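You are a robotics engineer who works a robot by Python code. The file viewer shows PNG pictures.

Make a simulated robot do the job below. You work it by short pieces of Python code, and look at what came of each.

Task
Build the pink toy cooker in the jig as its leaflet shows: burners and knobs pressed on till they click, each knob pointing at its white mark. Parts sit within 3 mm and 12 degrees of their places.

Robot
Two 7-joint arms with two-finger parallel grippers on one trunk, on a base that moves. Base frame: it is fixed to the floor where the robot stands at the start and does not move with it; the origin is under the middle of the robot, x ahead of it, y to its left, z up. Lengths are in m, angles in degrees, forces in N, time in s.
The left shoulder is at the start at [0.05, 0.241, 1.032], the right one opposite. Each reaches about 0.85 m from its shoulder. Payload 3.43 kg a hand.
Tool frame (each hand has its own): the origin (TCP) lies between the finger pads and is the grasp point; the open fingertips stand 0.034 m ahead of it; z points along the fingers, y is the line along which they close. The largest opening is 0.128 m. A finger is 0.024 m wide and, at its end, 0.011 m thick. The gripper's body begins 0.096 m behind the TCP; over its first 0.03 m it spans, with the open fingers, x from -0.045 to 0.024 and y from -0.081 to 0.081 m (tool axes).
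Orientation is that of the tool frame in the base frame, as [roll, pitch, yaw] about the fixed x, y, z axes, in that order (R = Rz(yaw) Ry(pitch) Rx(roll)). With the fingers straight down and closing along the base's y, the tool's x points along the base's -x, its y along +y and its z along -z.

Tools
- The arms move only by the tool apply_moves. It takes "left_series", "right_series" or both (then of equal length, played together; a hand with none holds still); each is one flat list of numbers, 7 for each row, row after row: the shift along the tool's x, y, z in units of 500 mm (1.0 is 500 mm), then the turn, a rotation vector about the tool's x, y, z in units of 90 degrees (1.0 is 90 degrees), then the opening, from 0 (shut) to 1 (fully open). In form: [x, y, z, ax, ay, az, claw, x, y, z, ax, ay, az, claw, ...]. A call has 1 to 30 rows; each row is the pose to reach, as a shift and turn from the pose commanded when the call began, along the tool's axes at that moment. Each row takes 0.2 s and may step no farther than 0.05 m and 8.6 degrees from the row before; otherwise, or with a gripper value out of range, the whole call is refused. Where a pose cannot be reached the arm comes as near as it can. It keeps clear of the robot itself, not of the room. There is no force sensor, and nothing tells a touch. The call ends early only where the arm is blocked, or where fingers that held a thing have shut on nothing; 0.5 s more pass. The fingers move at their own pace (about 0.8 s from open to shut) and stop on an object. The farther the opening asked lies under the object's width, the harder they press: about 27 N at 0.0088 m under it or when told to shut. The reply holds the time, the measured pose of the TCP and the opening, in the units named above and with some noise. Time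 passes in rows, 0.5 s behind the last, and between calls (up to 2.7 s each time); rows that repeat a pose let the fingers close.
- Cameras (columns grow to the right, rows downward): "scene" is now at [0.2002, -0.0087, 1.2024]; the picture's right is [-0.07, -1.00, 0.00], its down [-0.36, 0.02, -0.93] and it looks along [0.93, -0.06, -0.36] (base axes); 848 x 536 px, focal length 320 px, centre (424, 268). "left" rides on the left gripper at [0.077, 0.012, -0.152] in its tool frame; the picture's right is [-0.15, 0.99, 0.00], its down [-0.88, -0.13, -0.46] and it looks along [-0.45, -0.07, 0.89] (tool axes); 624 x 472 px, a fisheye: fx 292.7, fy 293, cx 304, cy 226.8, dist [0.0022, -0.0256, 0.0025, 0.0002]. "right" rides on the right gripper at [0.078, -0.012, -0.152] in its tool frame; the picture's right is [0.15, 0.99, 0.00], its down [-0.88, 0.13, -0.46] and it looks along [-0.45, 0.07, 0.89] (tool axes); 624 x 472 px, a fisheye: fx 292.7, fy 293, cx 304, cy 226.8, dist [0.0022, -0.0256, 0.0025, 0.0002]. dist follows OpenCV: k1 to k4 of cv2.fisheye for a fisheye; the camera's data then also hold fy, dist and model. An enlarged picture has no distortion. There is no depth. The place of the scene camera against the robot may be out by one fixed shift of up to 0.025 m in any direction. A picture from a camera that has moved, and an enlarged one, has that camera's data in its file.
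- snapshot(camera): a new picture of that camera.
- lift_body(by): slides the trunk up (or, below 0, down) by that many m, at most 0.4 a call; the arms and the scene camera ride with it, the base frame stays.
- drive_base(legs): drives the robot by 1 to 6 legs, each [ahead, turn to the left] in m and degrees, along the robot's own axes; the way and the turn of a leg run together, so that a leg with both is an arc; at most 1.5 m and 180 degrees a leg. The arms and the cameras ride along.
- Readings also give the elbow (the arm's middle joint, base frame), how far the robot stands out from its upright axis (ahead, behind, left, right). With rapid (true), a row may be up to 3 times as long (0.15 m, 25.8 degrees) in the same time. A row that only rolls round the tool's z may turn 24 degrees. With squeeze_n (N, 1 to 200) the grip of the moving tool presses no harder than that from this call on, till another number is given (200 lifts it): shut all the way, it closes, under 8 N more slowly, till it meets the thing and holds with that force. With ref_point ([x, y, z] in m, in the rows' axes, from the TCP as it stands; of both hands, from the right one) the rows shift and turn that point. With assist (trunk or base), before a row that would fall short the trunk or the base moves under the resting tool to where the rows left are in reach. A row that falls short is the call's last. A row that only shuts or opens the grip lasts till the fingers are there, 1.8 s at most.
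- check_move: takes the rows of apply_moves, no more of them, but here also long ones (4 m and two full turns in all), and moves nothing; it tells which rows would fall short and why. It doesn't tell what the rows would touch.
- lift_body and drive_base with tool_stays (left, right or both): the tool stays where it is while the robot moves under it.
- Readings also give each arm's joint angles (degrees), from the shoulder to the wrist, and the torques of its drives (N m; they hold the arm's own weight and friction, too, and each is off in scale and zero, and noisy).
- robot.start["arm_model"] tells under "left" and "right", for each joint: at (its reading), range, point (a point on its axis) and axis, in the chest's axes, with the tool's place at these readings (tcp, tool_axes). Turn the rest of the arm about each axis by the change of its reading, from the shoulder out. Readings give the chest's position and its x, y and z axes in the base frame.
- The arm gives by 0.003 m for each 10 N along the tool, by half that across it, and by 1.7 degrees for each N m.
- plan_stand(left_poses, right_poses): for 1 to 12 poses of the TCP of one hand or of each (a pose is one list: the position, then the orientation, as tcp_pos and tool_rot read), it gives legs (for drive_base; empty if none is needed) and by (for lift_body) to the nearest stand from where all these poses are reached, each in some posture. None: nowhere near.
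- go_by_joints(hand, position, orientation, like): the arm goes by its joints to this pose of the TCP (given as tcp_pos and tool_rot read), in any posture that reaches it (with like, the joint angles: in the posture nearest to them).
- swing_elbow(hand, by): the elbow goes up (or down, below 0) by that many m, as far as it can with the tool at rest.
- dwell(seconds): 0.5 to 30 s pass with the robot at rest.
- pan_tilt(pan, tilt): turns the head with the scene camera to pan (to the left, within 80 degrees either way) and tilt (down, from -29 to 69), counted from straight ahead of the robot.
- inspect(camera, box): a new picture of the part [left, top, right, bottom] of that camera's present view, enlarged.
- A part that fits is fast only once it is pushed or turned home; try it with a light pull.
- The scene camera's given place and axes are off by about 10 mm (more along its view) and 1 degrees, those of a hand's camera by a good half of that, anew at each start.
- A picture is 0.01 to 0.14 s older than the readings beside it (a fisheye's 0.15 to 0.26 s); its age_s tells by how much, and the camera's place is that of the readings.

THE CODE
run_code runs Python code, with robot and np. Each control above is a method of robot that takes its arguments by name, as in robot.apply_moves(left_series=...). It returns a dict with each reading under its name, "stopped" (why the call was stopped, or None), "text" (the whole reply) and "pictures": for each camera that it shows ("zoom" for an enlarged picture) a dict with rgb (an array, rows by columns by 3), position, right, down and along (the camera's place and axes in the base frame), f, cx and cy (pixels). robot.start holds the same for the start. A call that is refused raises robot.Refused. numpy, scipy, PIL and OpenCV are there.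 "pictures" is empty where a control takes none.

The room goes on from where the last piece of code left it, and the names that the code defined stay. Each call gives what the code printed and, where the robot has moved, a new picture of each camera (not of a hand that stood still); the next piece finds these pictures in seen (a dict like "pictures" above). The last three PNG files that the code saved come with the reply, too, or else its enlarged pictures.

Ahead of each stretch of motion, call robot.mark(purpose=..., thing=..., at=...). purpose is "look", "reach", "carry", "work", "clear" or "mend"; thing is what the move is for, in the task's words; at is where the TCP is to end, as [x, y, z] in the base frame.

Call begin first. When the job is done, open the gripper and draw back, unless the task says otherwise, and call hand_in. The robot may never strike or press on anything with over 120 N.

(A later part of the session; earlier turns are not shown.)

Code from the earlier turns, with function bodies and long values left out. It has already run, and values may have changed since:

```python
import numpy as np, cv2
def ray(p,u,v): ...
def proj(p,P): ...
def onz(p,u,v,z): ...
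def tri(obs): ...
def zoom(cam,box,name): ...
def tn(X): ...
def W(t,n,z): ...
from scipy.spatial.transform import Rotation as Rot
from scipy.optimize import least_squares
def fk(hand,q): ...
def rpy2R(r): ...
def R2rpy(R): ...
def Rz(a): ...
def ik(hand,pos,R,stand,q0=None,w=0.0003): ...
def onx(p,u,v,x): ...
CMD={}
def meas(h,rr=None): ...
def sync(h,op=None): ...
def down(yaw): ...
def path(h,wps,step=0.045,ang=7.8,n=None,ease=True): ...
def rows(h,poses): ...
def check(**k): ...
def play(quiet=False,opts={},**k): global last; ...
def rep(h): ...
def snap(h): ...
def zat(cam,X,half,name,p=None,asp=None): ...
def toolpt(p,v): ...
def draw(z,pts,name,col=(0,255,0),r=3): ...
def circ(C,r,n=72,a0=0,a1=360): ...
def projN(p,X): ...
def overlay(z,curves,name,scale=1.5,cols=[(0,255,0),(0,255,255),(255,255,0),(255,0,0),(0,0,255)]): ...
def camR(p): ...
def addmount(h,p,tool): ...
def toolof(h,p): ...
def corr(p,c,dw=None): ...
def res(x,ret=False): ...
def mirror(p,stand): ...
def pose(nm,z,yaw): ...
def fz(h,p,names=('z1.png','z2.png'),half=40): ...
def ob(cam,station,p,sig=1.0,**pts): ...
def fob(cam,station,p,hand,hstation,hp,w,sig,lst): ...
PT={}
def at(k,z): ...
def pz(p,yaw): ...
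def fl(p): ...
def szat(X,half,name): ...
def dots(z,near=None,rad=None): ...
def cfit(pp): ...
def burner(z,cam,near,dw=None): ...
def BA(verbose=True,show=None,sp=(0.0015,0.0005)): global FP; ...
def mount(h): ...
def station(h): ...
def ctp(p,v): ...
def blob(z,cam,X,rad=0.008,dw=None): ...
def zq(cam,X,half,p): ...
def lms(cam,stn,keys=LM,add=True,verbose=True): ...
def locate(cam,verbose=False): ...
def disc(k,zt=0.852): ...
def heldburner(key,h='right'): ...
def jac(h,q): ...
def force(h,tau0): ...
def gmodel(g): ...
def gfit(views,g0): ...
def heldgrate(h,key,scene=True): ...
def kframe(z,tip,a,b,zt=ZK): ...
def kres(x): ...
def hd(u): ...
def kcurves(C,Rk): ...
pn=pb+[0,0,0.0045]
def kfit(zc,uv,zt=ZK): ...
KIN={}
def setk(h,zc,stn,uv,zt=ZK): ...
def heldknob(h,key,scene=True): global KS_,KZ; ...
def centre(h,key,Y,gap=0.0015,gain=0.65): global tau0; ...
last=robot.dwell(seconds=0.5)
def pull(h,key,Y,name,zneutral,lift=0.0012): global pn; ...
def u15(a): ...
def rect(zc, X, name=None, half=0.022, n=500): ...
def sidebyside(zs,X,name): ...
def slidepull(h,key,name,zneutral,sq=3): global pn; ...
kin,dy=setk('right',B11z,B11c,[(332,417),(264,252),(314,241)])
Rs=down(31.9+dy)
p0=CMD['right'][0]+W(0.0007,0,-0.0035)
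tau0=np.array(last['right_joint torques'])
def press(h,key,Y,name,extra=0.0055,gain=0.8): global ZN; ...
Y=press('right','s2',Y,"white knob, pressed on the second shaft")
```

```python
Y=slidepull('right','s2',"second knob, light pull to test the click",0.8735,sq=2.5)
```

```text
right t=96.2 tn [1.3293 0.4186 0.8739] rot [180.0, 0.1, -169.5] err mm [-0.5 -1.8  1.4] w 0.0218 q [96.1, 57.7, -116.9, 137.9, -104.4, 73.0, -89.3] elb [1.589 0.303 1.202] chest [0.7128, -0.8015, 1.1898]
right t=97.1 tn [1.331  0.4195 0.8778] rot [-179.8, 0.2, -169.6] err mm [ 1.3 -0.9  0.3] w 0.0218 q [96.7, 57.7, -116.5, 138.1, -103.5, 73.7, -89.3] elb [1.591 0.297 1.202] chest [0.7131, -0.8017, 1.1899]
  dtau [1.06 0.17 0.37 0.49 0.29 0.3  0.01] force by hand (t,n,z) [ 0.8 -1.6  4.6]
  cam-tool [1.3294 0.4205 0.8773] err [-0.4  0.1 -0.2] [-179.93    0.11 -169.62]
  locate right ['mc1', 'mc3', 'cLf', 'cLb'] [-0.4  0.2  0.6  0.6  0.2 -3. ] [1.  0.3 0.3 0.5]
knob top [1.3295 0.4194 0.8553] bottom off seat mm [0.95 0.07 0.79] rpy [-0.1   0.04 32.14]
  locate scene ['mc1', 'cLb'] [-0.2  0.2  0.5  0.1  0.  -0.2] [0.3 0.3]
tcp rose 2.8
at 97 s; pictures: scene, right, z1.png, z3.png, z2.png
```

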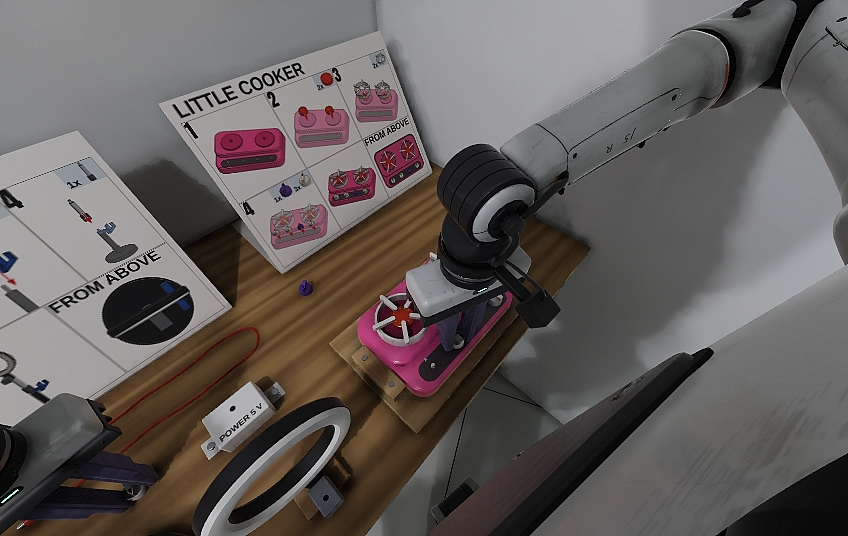

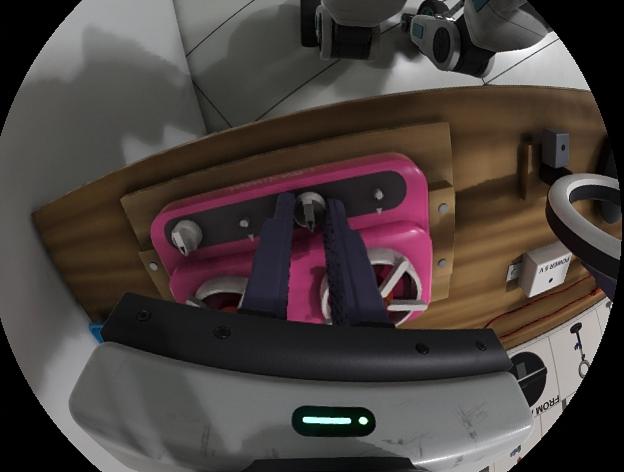

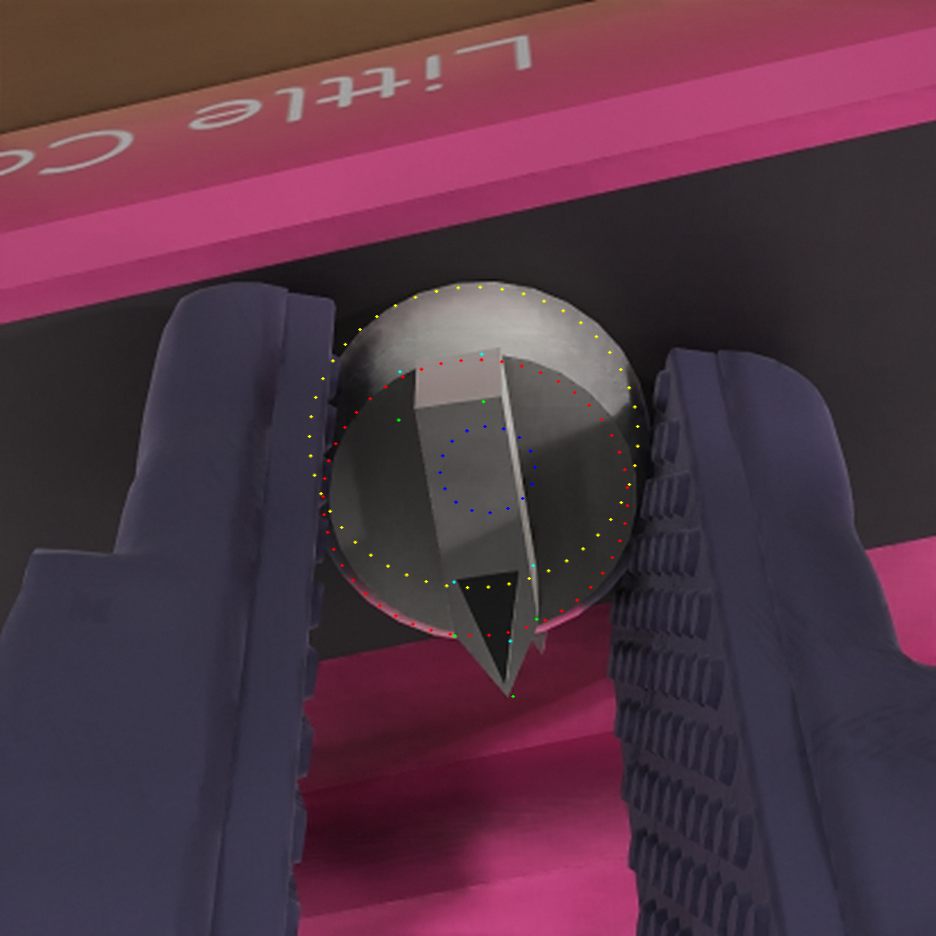

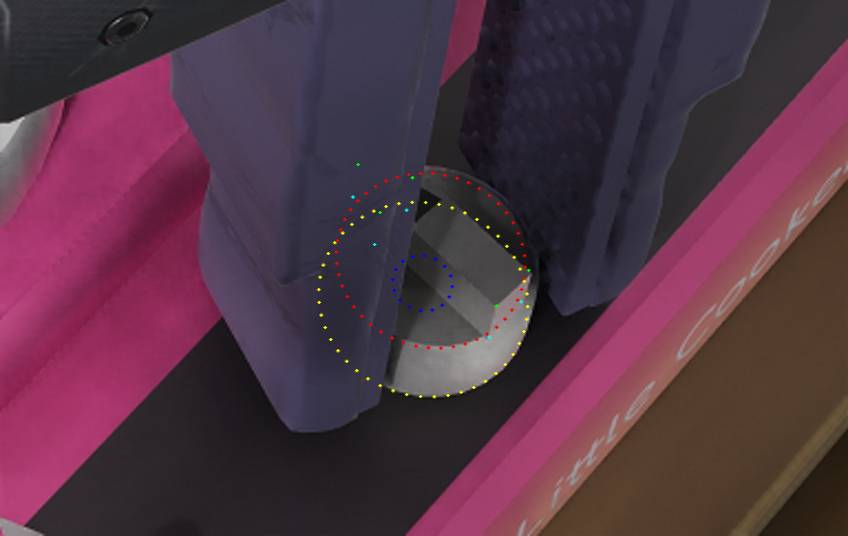

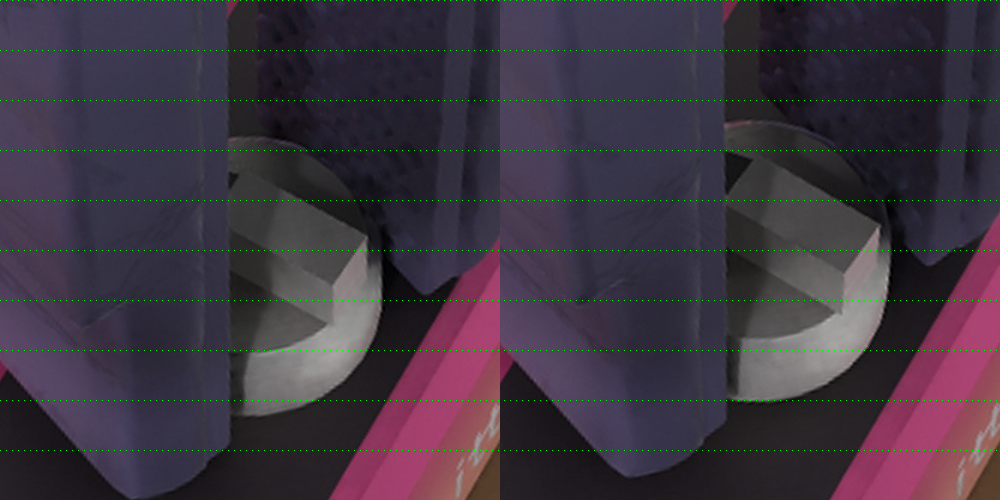

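```python
robot.mark(purpose="mend",thing="second knob, lifted clear to press again",at=fl(pn+[0,0,0.012]))
pc0=CMD['right'][0].copy(); Rs=down(31.9+dy+4.0)
p0=pn+W(-0.0008,0,0.0115)
play(right=[(pc0,CMD['right'][1],0.014),(pc0,CMD['right'][1],0.014),(p0-[0,0,0.001],Rs,0.014),(p0-[0,0,0.0002],Rs,0.014),(p0,Rs,0.014)],opts=dict(squeeze_n=200)); tau0=np.array(last['right_joint torques'])
Y=heldknob('right','s2')
```

```text
right t=98.4 tn [1.3286 0.4195 0.8852] rot [-179.9, 0.1, -166.1] err mm [-0.4 -0.9  0.2] w 0.0208 q [98.9, 57.6, -117.0, 138.6, -101.8, 73.7, -92.7] elb [1.593 0.297 1.209] chest [0.7119, -0.8025, 1.1925]
  cam-tool [1.3292 0.4214 0.8841] err [ 0.3  1.  -0.9] [-179.97    0.15 -166.08]
  locate right ['mc1', 'mc3', 'cLf', 'cLb', 'cRf', 'cRb'] [-0.6  2.7  1.1  0.   0.2 -1.2] [1.  1.2 0.8 0.5 0.3 0.8]
knob top [1.3289 0.4194 0.8637] bottom off seat mm [0.33 0.01 9.21] rpy [ 0.01  0.12 35.72]
  locate scene ['mc1', 'cLb'] [-0.2  0.1  0.4  0.1  0.  -0.2] [0.3 0.3]
at 98 s; pictures: scene, right, z1.png, z3.png
```

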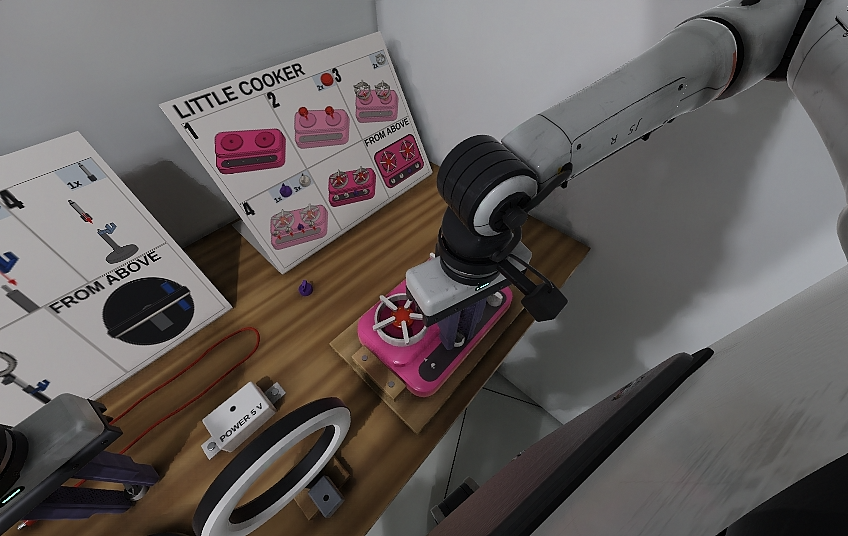

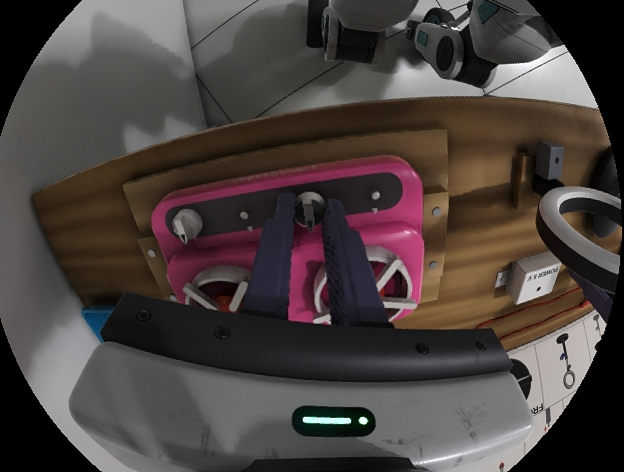

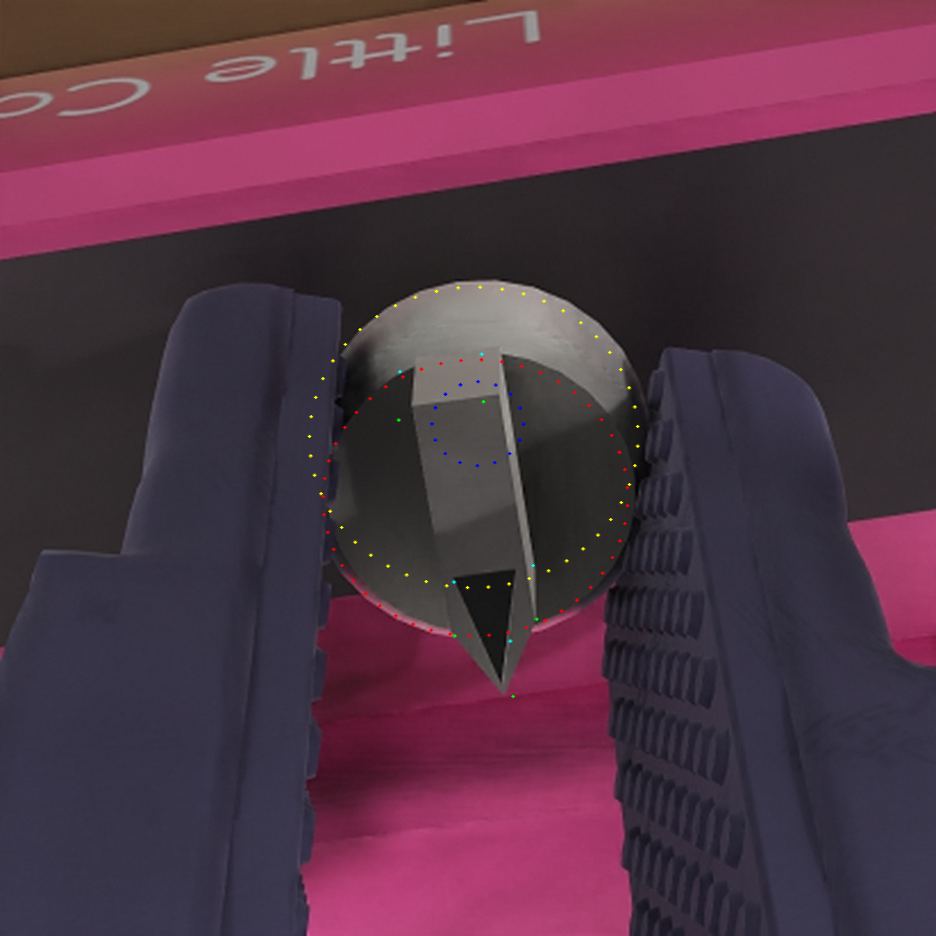

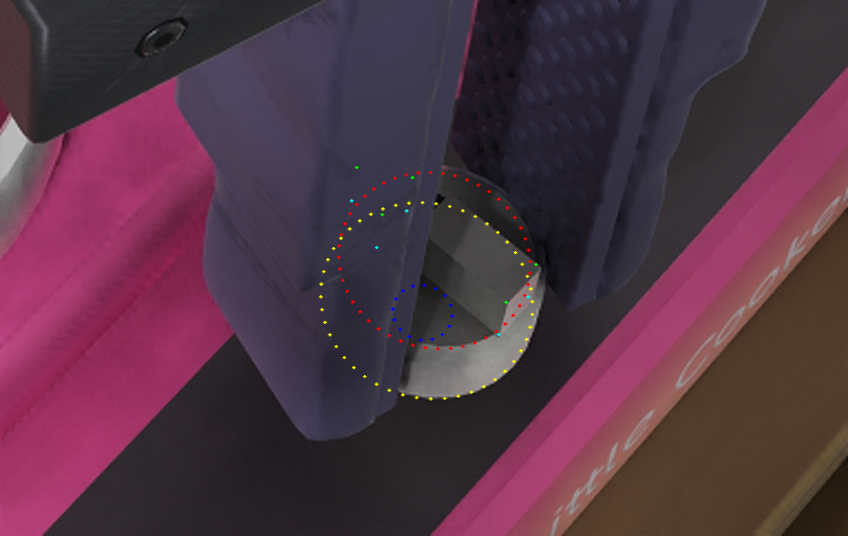

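```python
KP=dict(tip=[11.1,0,0],bR=[-10.45,-2.8,0],bL=[-10.45,2.8,0],fR=[-10.45,-2.8,-8],fL=[-10.45,2.8,-8],tR=[1.7,-2.05,0],tL=[1.7,2.05,0],apex=[10.05,0,0],ftip=[11.1,0,-8],sR=[5.7,-2.8,0],sL=[5.7,2.8,0])
def k6(views,C0,yaw0):
    def f(x):
        C=x[:3]; R_=Rot.from_rotvec([x[3],x[4],0]).as_matrix()@Rz(np.degrees(x[5])); o=[]
        for z,pts,sil in views:
            for k,uv in pts.items(): o+=list(proj(z,C+R_@np.array(KP[k])/1000)-uv)
            for uv in sil:
                p_,d=ray(z,*uv); B=C-R_[:,2]*0.018; k=((B-p_)@R_[:,2])/(d@R_[:,2]); o.append((np.linalg.norm(p_+k*d-B)-0.0117)*z['f']/k)
        return np.r_[o,x[3:5]/0.05]
    so=least_squares(f,np.r_[C0,0,0,np.radians(yaw0)],x_scale=[.001]*3+[.02]*3,loss='soft_l1'); x=so.x
    R_=Rot.from_rotvec([x[3],x[4],0]).as_matrix()@Rz(np.degrees(x[5]))
    print('k6 top',tn(x[:3]),'bottom',tn(x[:3]-R_[:,2]*0.018),'axis lean (t,n) deg',np.degrees(tn(R_[:,2])[:2]).round(1),'yaw %.1f rms %.2f'%(np.degrees(x[5]),np.sqrt(np.mean(so.fun**2))))
    return x[:3],R_
def U(**k): return {a:u15(b) for a,b in k.items()}
C6,R6=k6([(KZ,U(tip=(505,693),bR=(412,405),bL=(499,394),fR=(416,358),fL=(501,348),tR=(454,577),tL=(515,569),apex=(502,680)),[u15(a) for a in [(480,280),(420,292),(560,297),(380,318),(610,340)]]),
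          (KS_,dict(bR=(540,268),bL=(507,302),fL=(503,337)),[(440,398),(480,388),(515,358),(404,391)])],Y+[0,0,0.018],31)
print(tn(PT['s2']))
overlay(KZ,kcurves(C6,R6),'z1.png',1.5); overlay(KS_,kcurves(C6,R6),'z3.png',1.4)
```

```text
k6 top [1.3285 0.4182 0.8659] bottom [1.3283 0.4184 0.8479] axis lean (t,n) deg [ 0.6 -0.8] yaw 31.5 rms 2.35
[1.3286 0.4194 0.8428]
at 98 s; pictures: z1.png, z3.png
```

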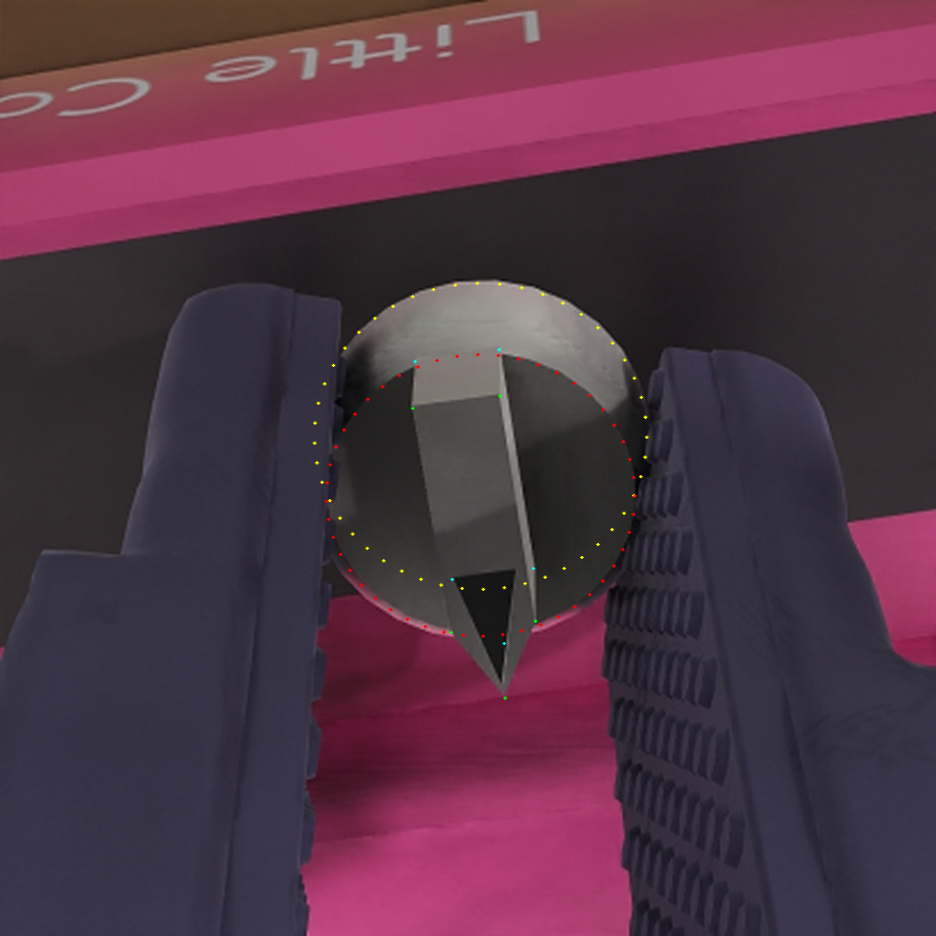

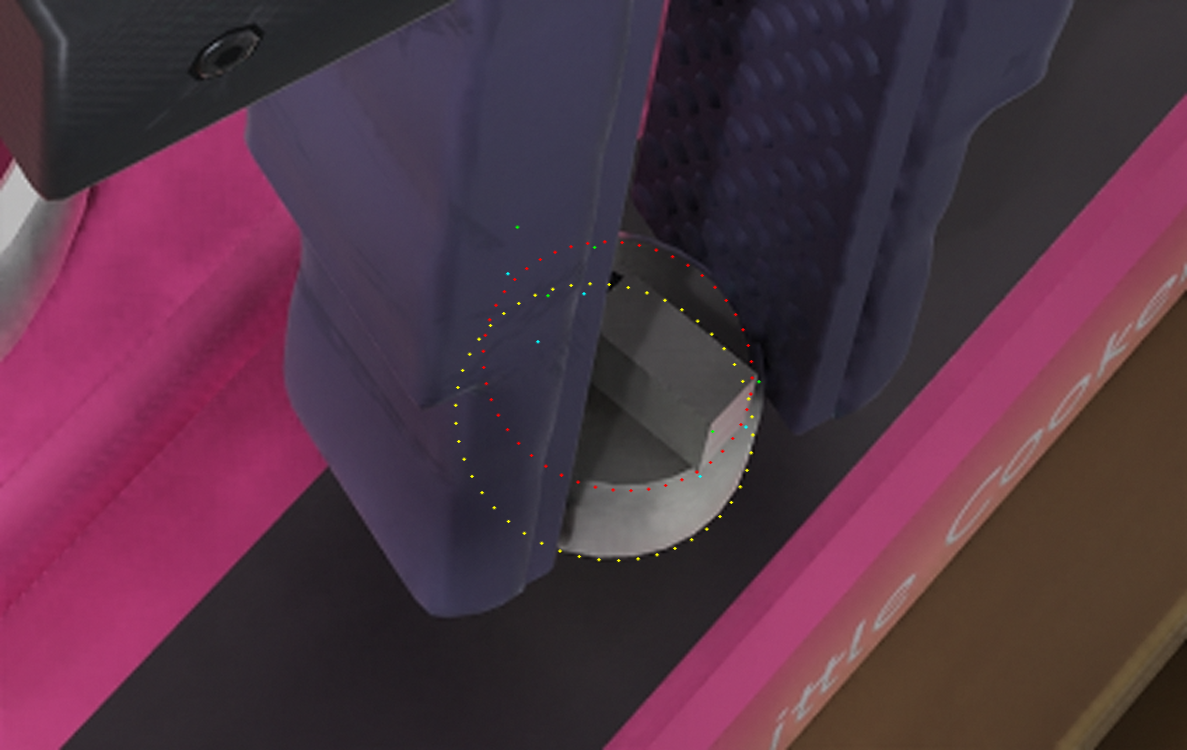

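```python
KIN['right']=(camR(KZ).T@(C6-KZ['position']),camR(KZ).T@R6)
p0=CMD['right'][0]+W(0.0002,0.0003,-0.0025)
play(right=[(p0+[0,0,0.0003],Rs,0.014),(p0,Rs,0.014),(p0,Rs,0.014)]); tau0=np.array(last['right_joint torques'])
Y=heldknob('right','s2')
```

```text
right t=99.1 tn [1.3293 0.42   0.8836] rot [-179.9, 0.1, -166.1] err mm [ 0.2 -0.7  1.1] w 0.0208 q [98.4, 57.5, -117.2, 138.4, -102.4, 73.5, -92.6] elb [1.591 0.302 1.211] chest [0.7119, -0.8025, 1.1925]
  cam-tool [1.33   0.4189 0.8822] err [ 0.8 -1.8 -0.3] [ 179.98    0.07 -166.15]
  locate right ['mc1', 'mc3', 'cLf', 'cLb', 'cRf', 'cRb'] [-0.5  0.9  2.1  1.5  2.  -1.4] [1.1 1.2 0.7 0.7 0.2 0.6]
knob top [1.3286 0.4182 0.864 ] bottom off seat mm [-0.23 -0.86  9.45] rpy [ 0.62 -0.87 31.49]
  locate scene ['mc1', 'cLb'] [-0.2  0.2  0.4  0.   0.  -0.2] [0.3 0.3]
at 99 s; pictures: scene, right, z1.png, z3.png
```

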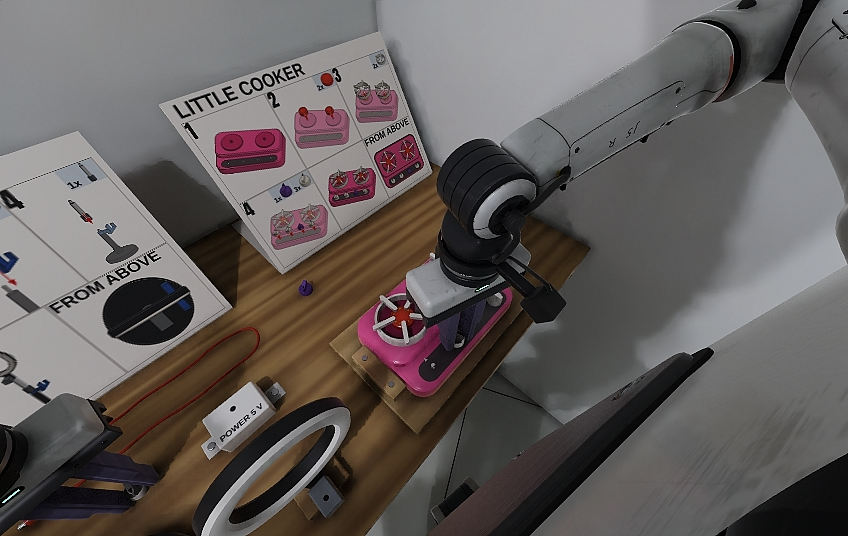

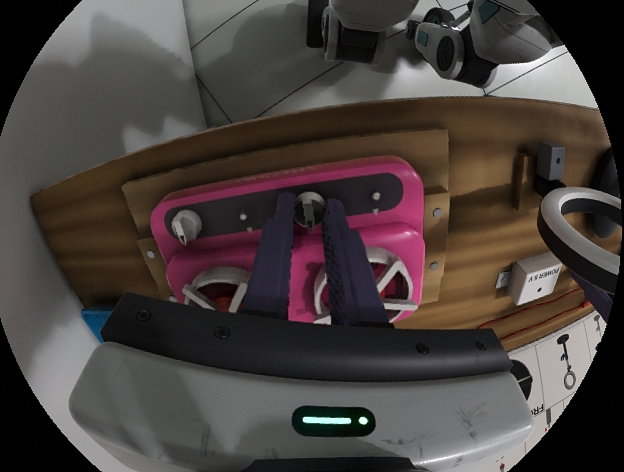

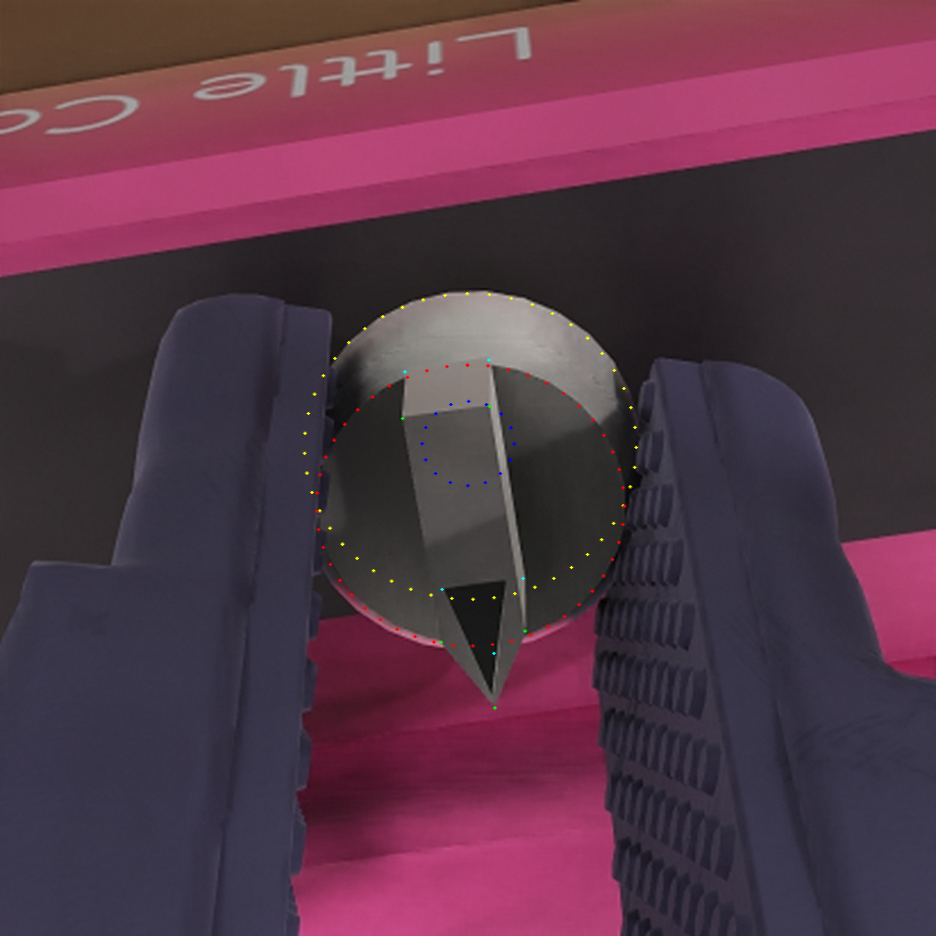

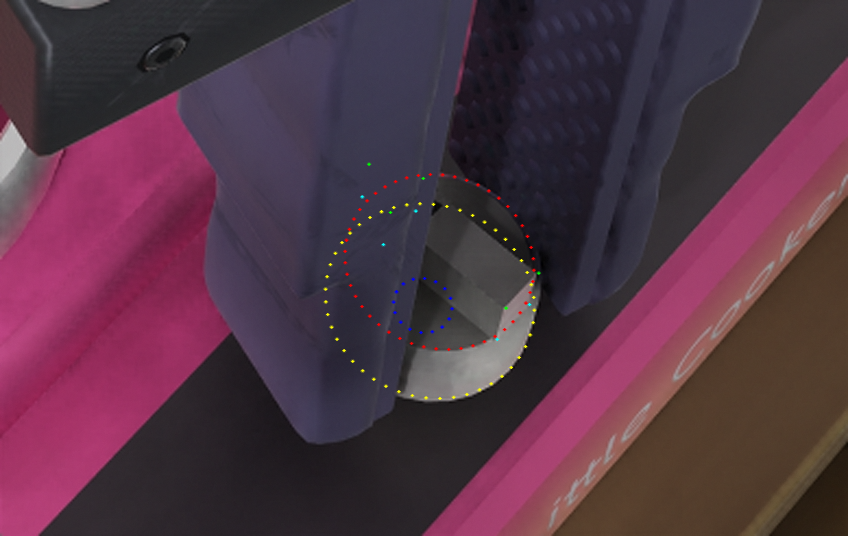

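```python
Y=press('right','s2',Y,"white knob, pressed on the second shaft",extra=0.0066,gain=0.7)
overlay(KS_,kcurves(at('s2',0.8545),Rz(31.5)),'z3.png',1.4)
```

```text
right t=100.5 tn [1.3289 0.4196 0.8734] rot [-179.8, 0.3, -166.1] err mm [-0.4 -1.7  7. ] w 0.0211 q [96.7, 57.1, -117.8, 137.7, -104.5, 72.6, -92.4] elb [1.587 0.302 1.204] chest [0.7121, -0.8028, 1.1924]
  dtau [-4.35  0.01 -4.04 -1.17 -0.34 -0.42 -0.06] force by hand (t,n,z) [ -1.2   1.6 -20.5]
neutral z 0.8730461788068767
  cam-tool [1.3284 0.4205 0.8727] err [-1.  -0.8  6.3] [-179.94    0.38 -166.03]
  locate right ['mc1', 'mc3', 'cLf', 'cLb', 'cRf'] [-2.1  0.2  1.5  1.2  0.5 -1. ] [1.2 1.  0.7 1.2 0.5]
knob top [1.3286 0.4187 0.8548] bottom off seat mm [-0.15 -0.31  0.3 ] rpy [ 0.36 -1.13 31.58]
  locate scene ['mc1', 'cLb'] [-0.2  0.1  0.5  0.  -0.  -0.2] [0.3 0.3]
at 101 s; pictures: scene, right, z1.png, z3.png
```

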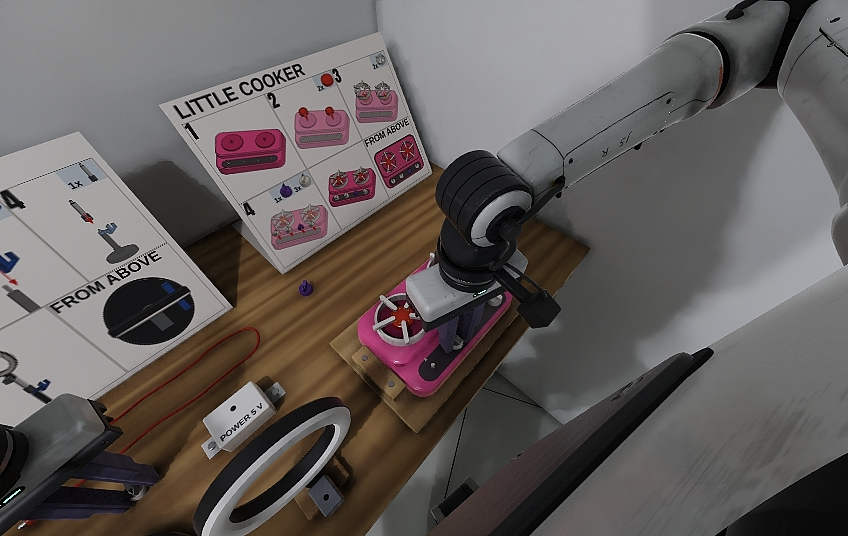

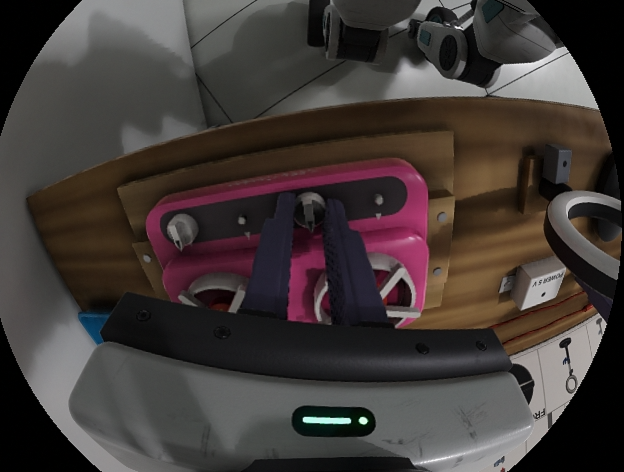

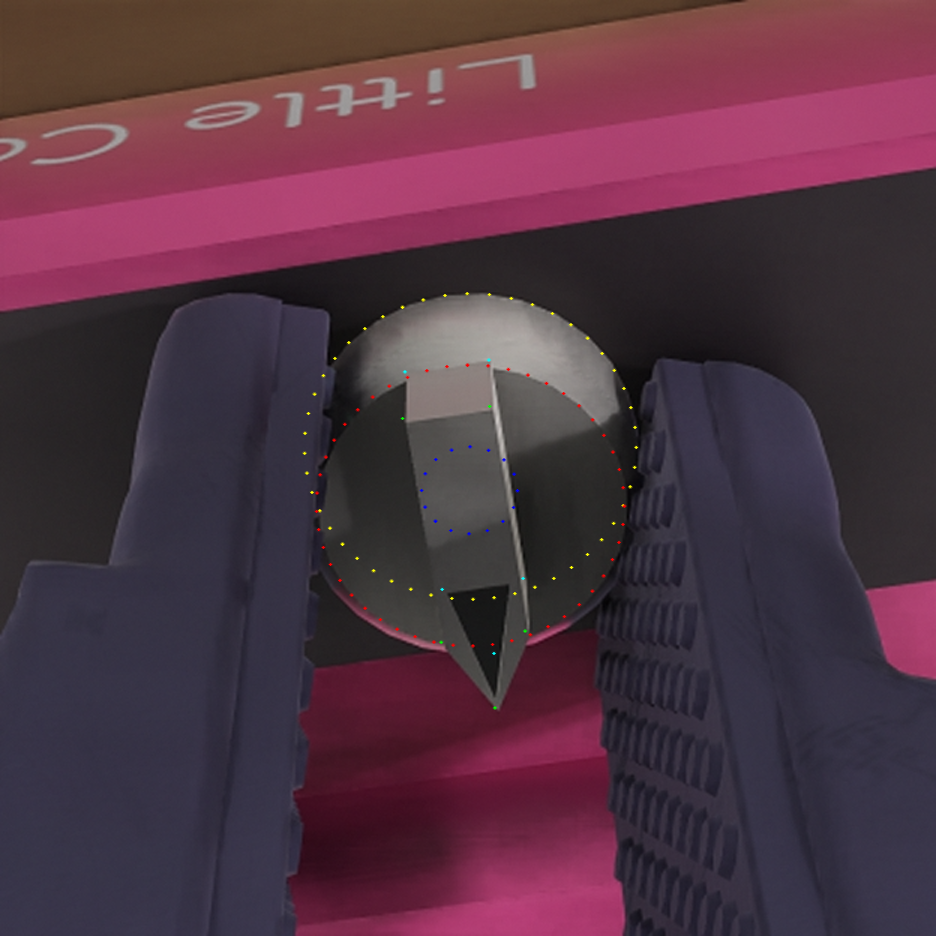

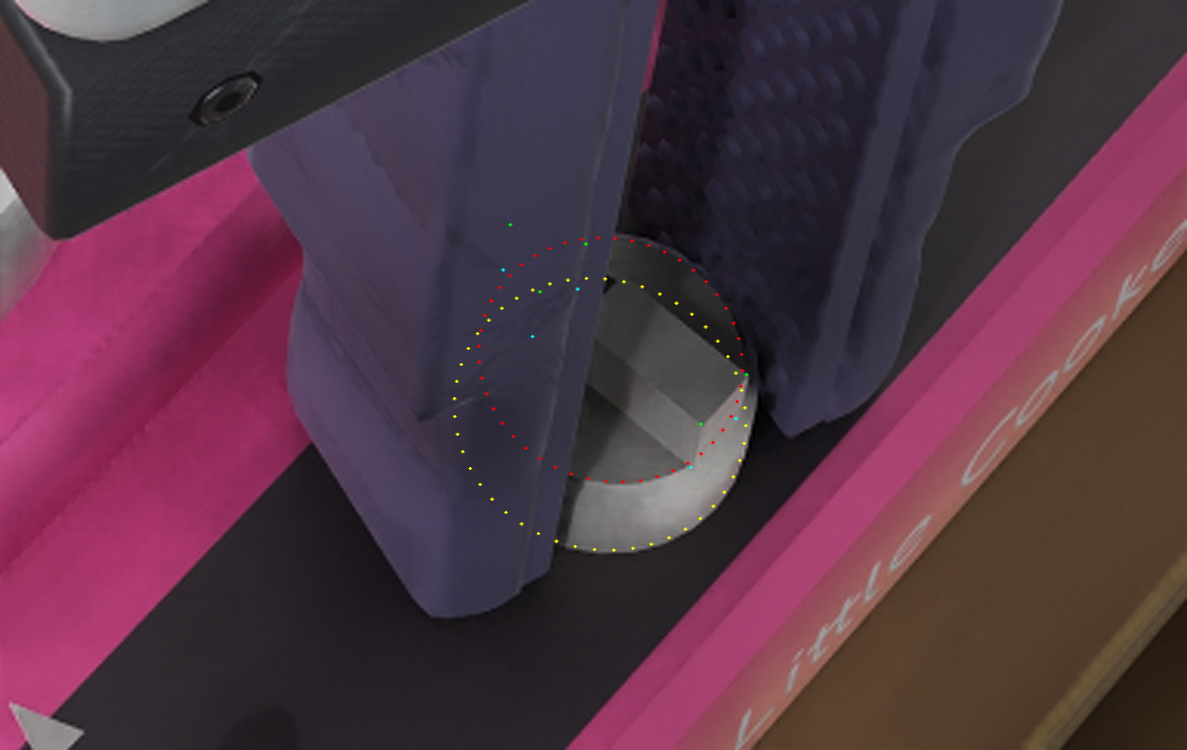

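```python
Y=slidepull('right','s2',"second knob, light pull to test the click",0.8728,sq=2.5)
```

```text
right t=101.1 tn [1.3296 0.42   0.8729] rot [179.6, -0.2, -166.1] err mm [ 0.3 -1.3  1.1] w 0.0212 q [96.8, 57.6, -117.7, 137.5, -103.9, 72.3, -93.3] elb [1.59  0.3   1.204] chest [0.7133, -0.8034, 1.1909]
right t=101.9 tn [1.3299 0.4202 0.8783] rot [179.9, -0.1, -166.1] err mm [ 0.6 -1.1  1.5] w 0.0212 q [97.3, 57.6, -117.3, 137.8, -103.3, 72.9, -93.1] elb [1.589 0.299 1.206] chest [0.7135, -0.8036, 1.1912]
  dtau [-0.05 -0.03  0.09 -0.06  0.04  0.03 -0.03] force by hand (t,n,z) [ 0.1 -0.1  0.3]
  cam-tool [1.3296 0.4209 0.8758] err [ 0.3 -0.4 -1. ] [ 179.82   -0.13 -166.  ]
  locate right ['mc1', 'mc3', 'cLf', 'cLb', 'cRf'] [ 0.   1.   0.   0.7  0.9 -2.7] [1.3 0.7 0.5 0.6 0.9]
knob top [1.3288 0.4189 0.8562] bottom off seat mm [-0.09 -0.2   1.68] rpy [ 0.86 -0.74 31.52]
  locate scene ['mc1', 'cLb'] [-0.1  0.2  0.4  0.1  0.  -0.3] [0.3 0.3]
tcp rose 4.9
at 102 s; pictures: scene, right, z1.png, z3.png, z2.png
```

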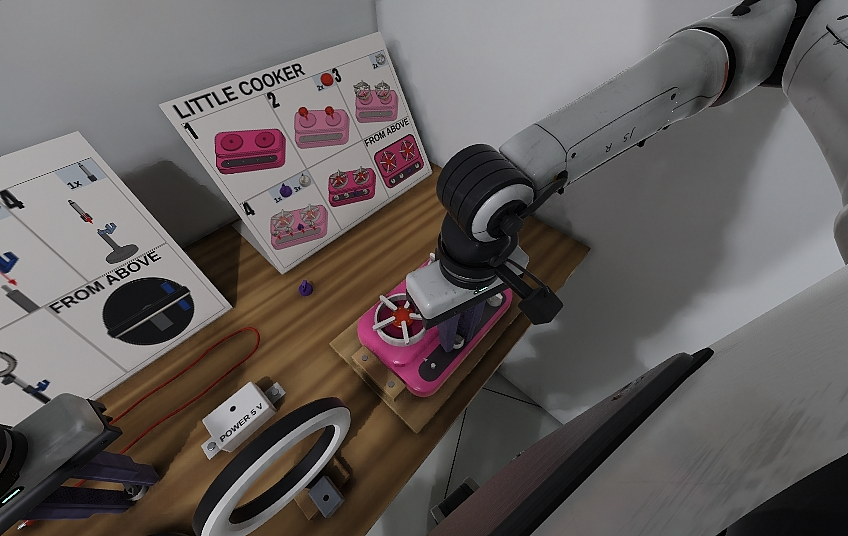

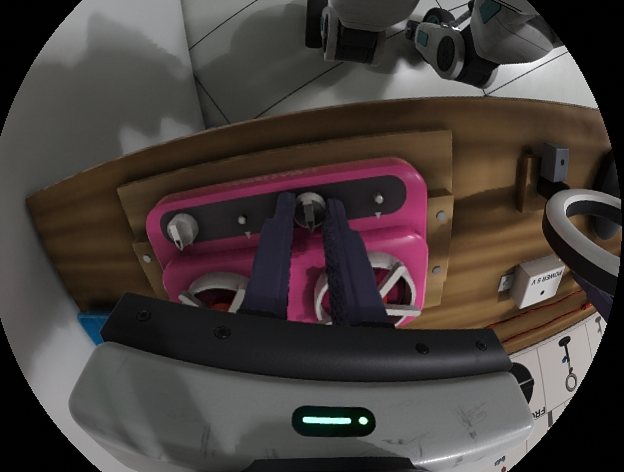

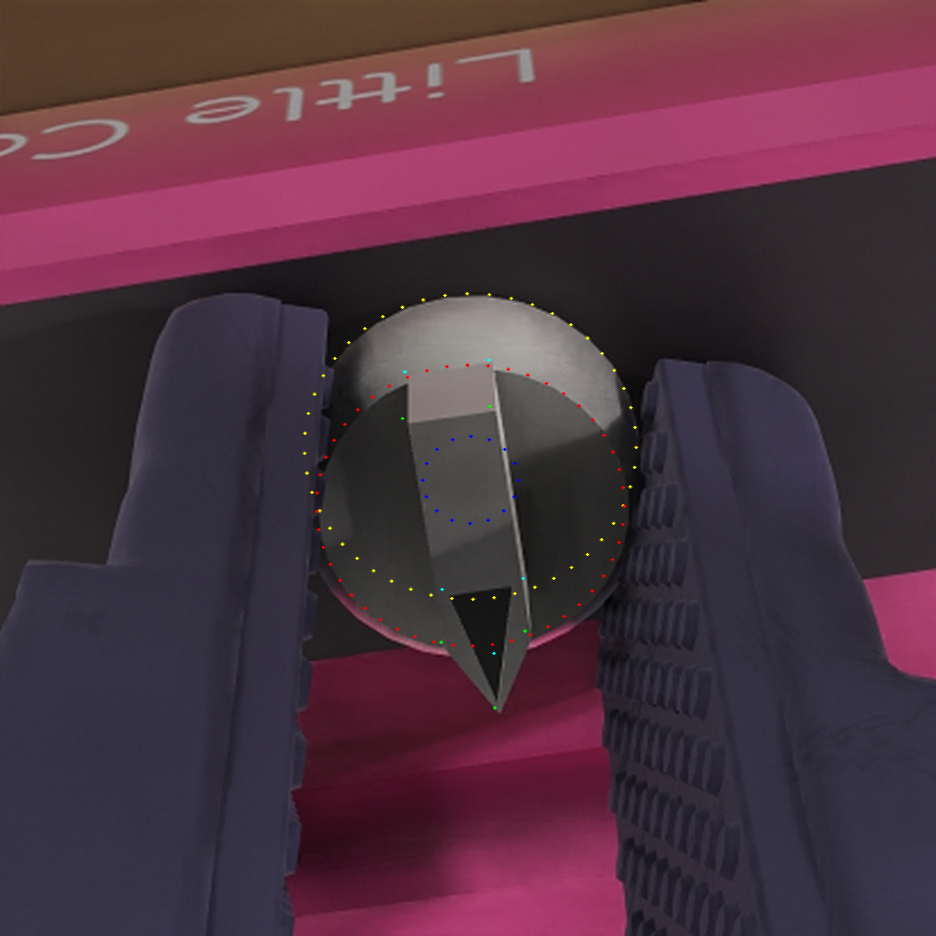

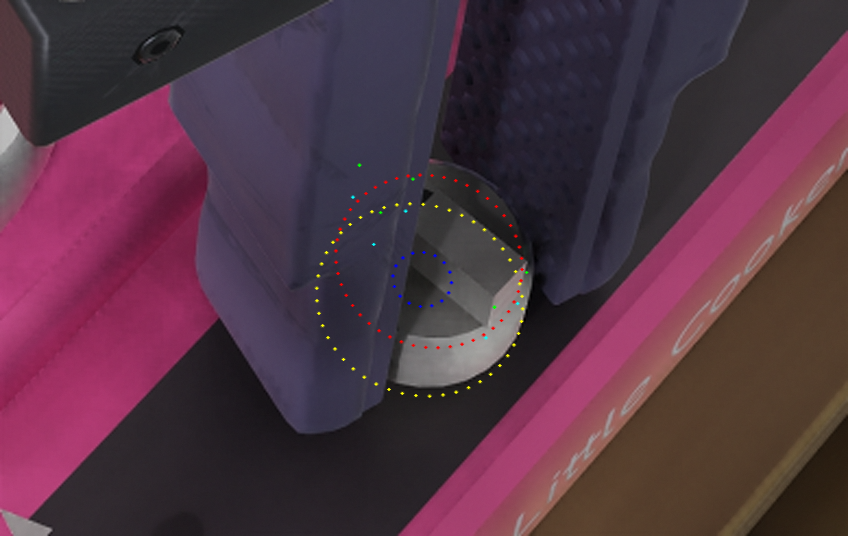

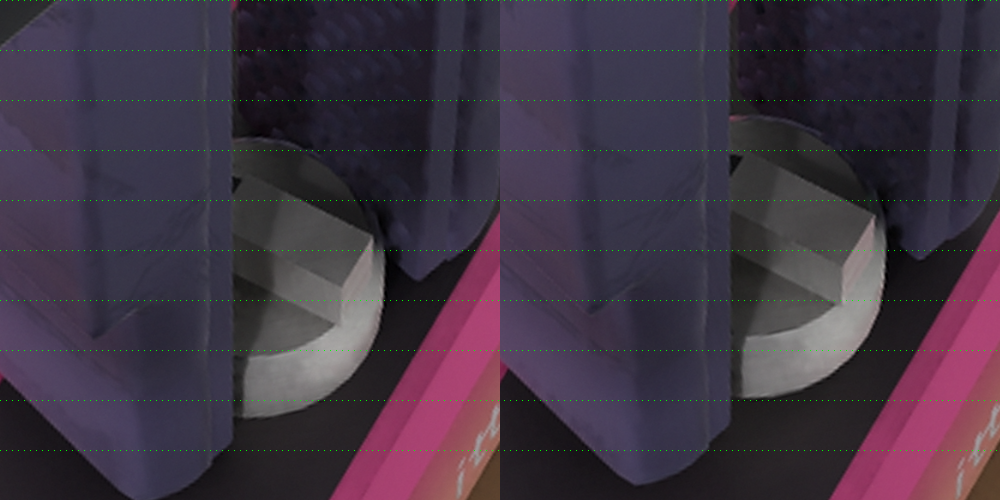

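```python
robot.mark(purpose="mend",thing="second knob, lifted clear to press again",at=fl(pn+[0,0,0.009]))
play(right=[(pn+[0,0,d],Rs,0.014) for d in (0.016,0.016,0.0095,0.009)]); tau0=np.array(last['right_joint torques'])
Y=heldknob('right','s2')
```

```text
right t=103.0 tn [1.3303 0.4197 0.8832] rot [179.9, -0.1, -166.1] err mm [ 0.9 -1.6  1.4] w 0.0212 q [97.8, 58.0, -116.5, 138.2, -102.2, 73.6, -93.4] elb [1.588 0.3   1.209] chest [0.7136, -0.8036, 1.1912]
  cam-tool [1.3298 0.4204 0.881 ] err [ 0.5 -0.9 -0.8] [ 179.74   -0.15 -166.04]
  locate right ['mc1', 'mc3', 'cLf', 'cLb', 'cRf', 'cRb'] [-0.4  0.6  1.1  0.6  0.5  1.3] [1.4 1.3 0.6 0.8 0.2 1.2]
knob top [1.3293 0.4182 0.8654] bottom off seat mm [ 0.37 -0.95 10.9 ] rpy [ 0.91 -0.75 31.54]
  locate scene ['mc1', 'cLb'] [-0.1  0.2  0.4  0.1  0.1 -0.2] [0.3 0.3]
at 103 s; pictures: scene, right, z1.png, z3.png
```

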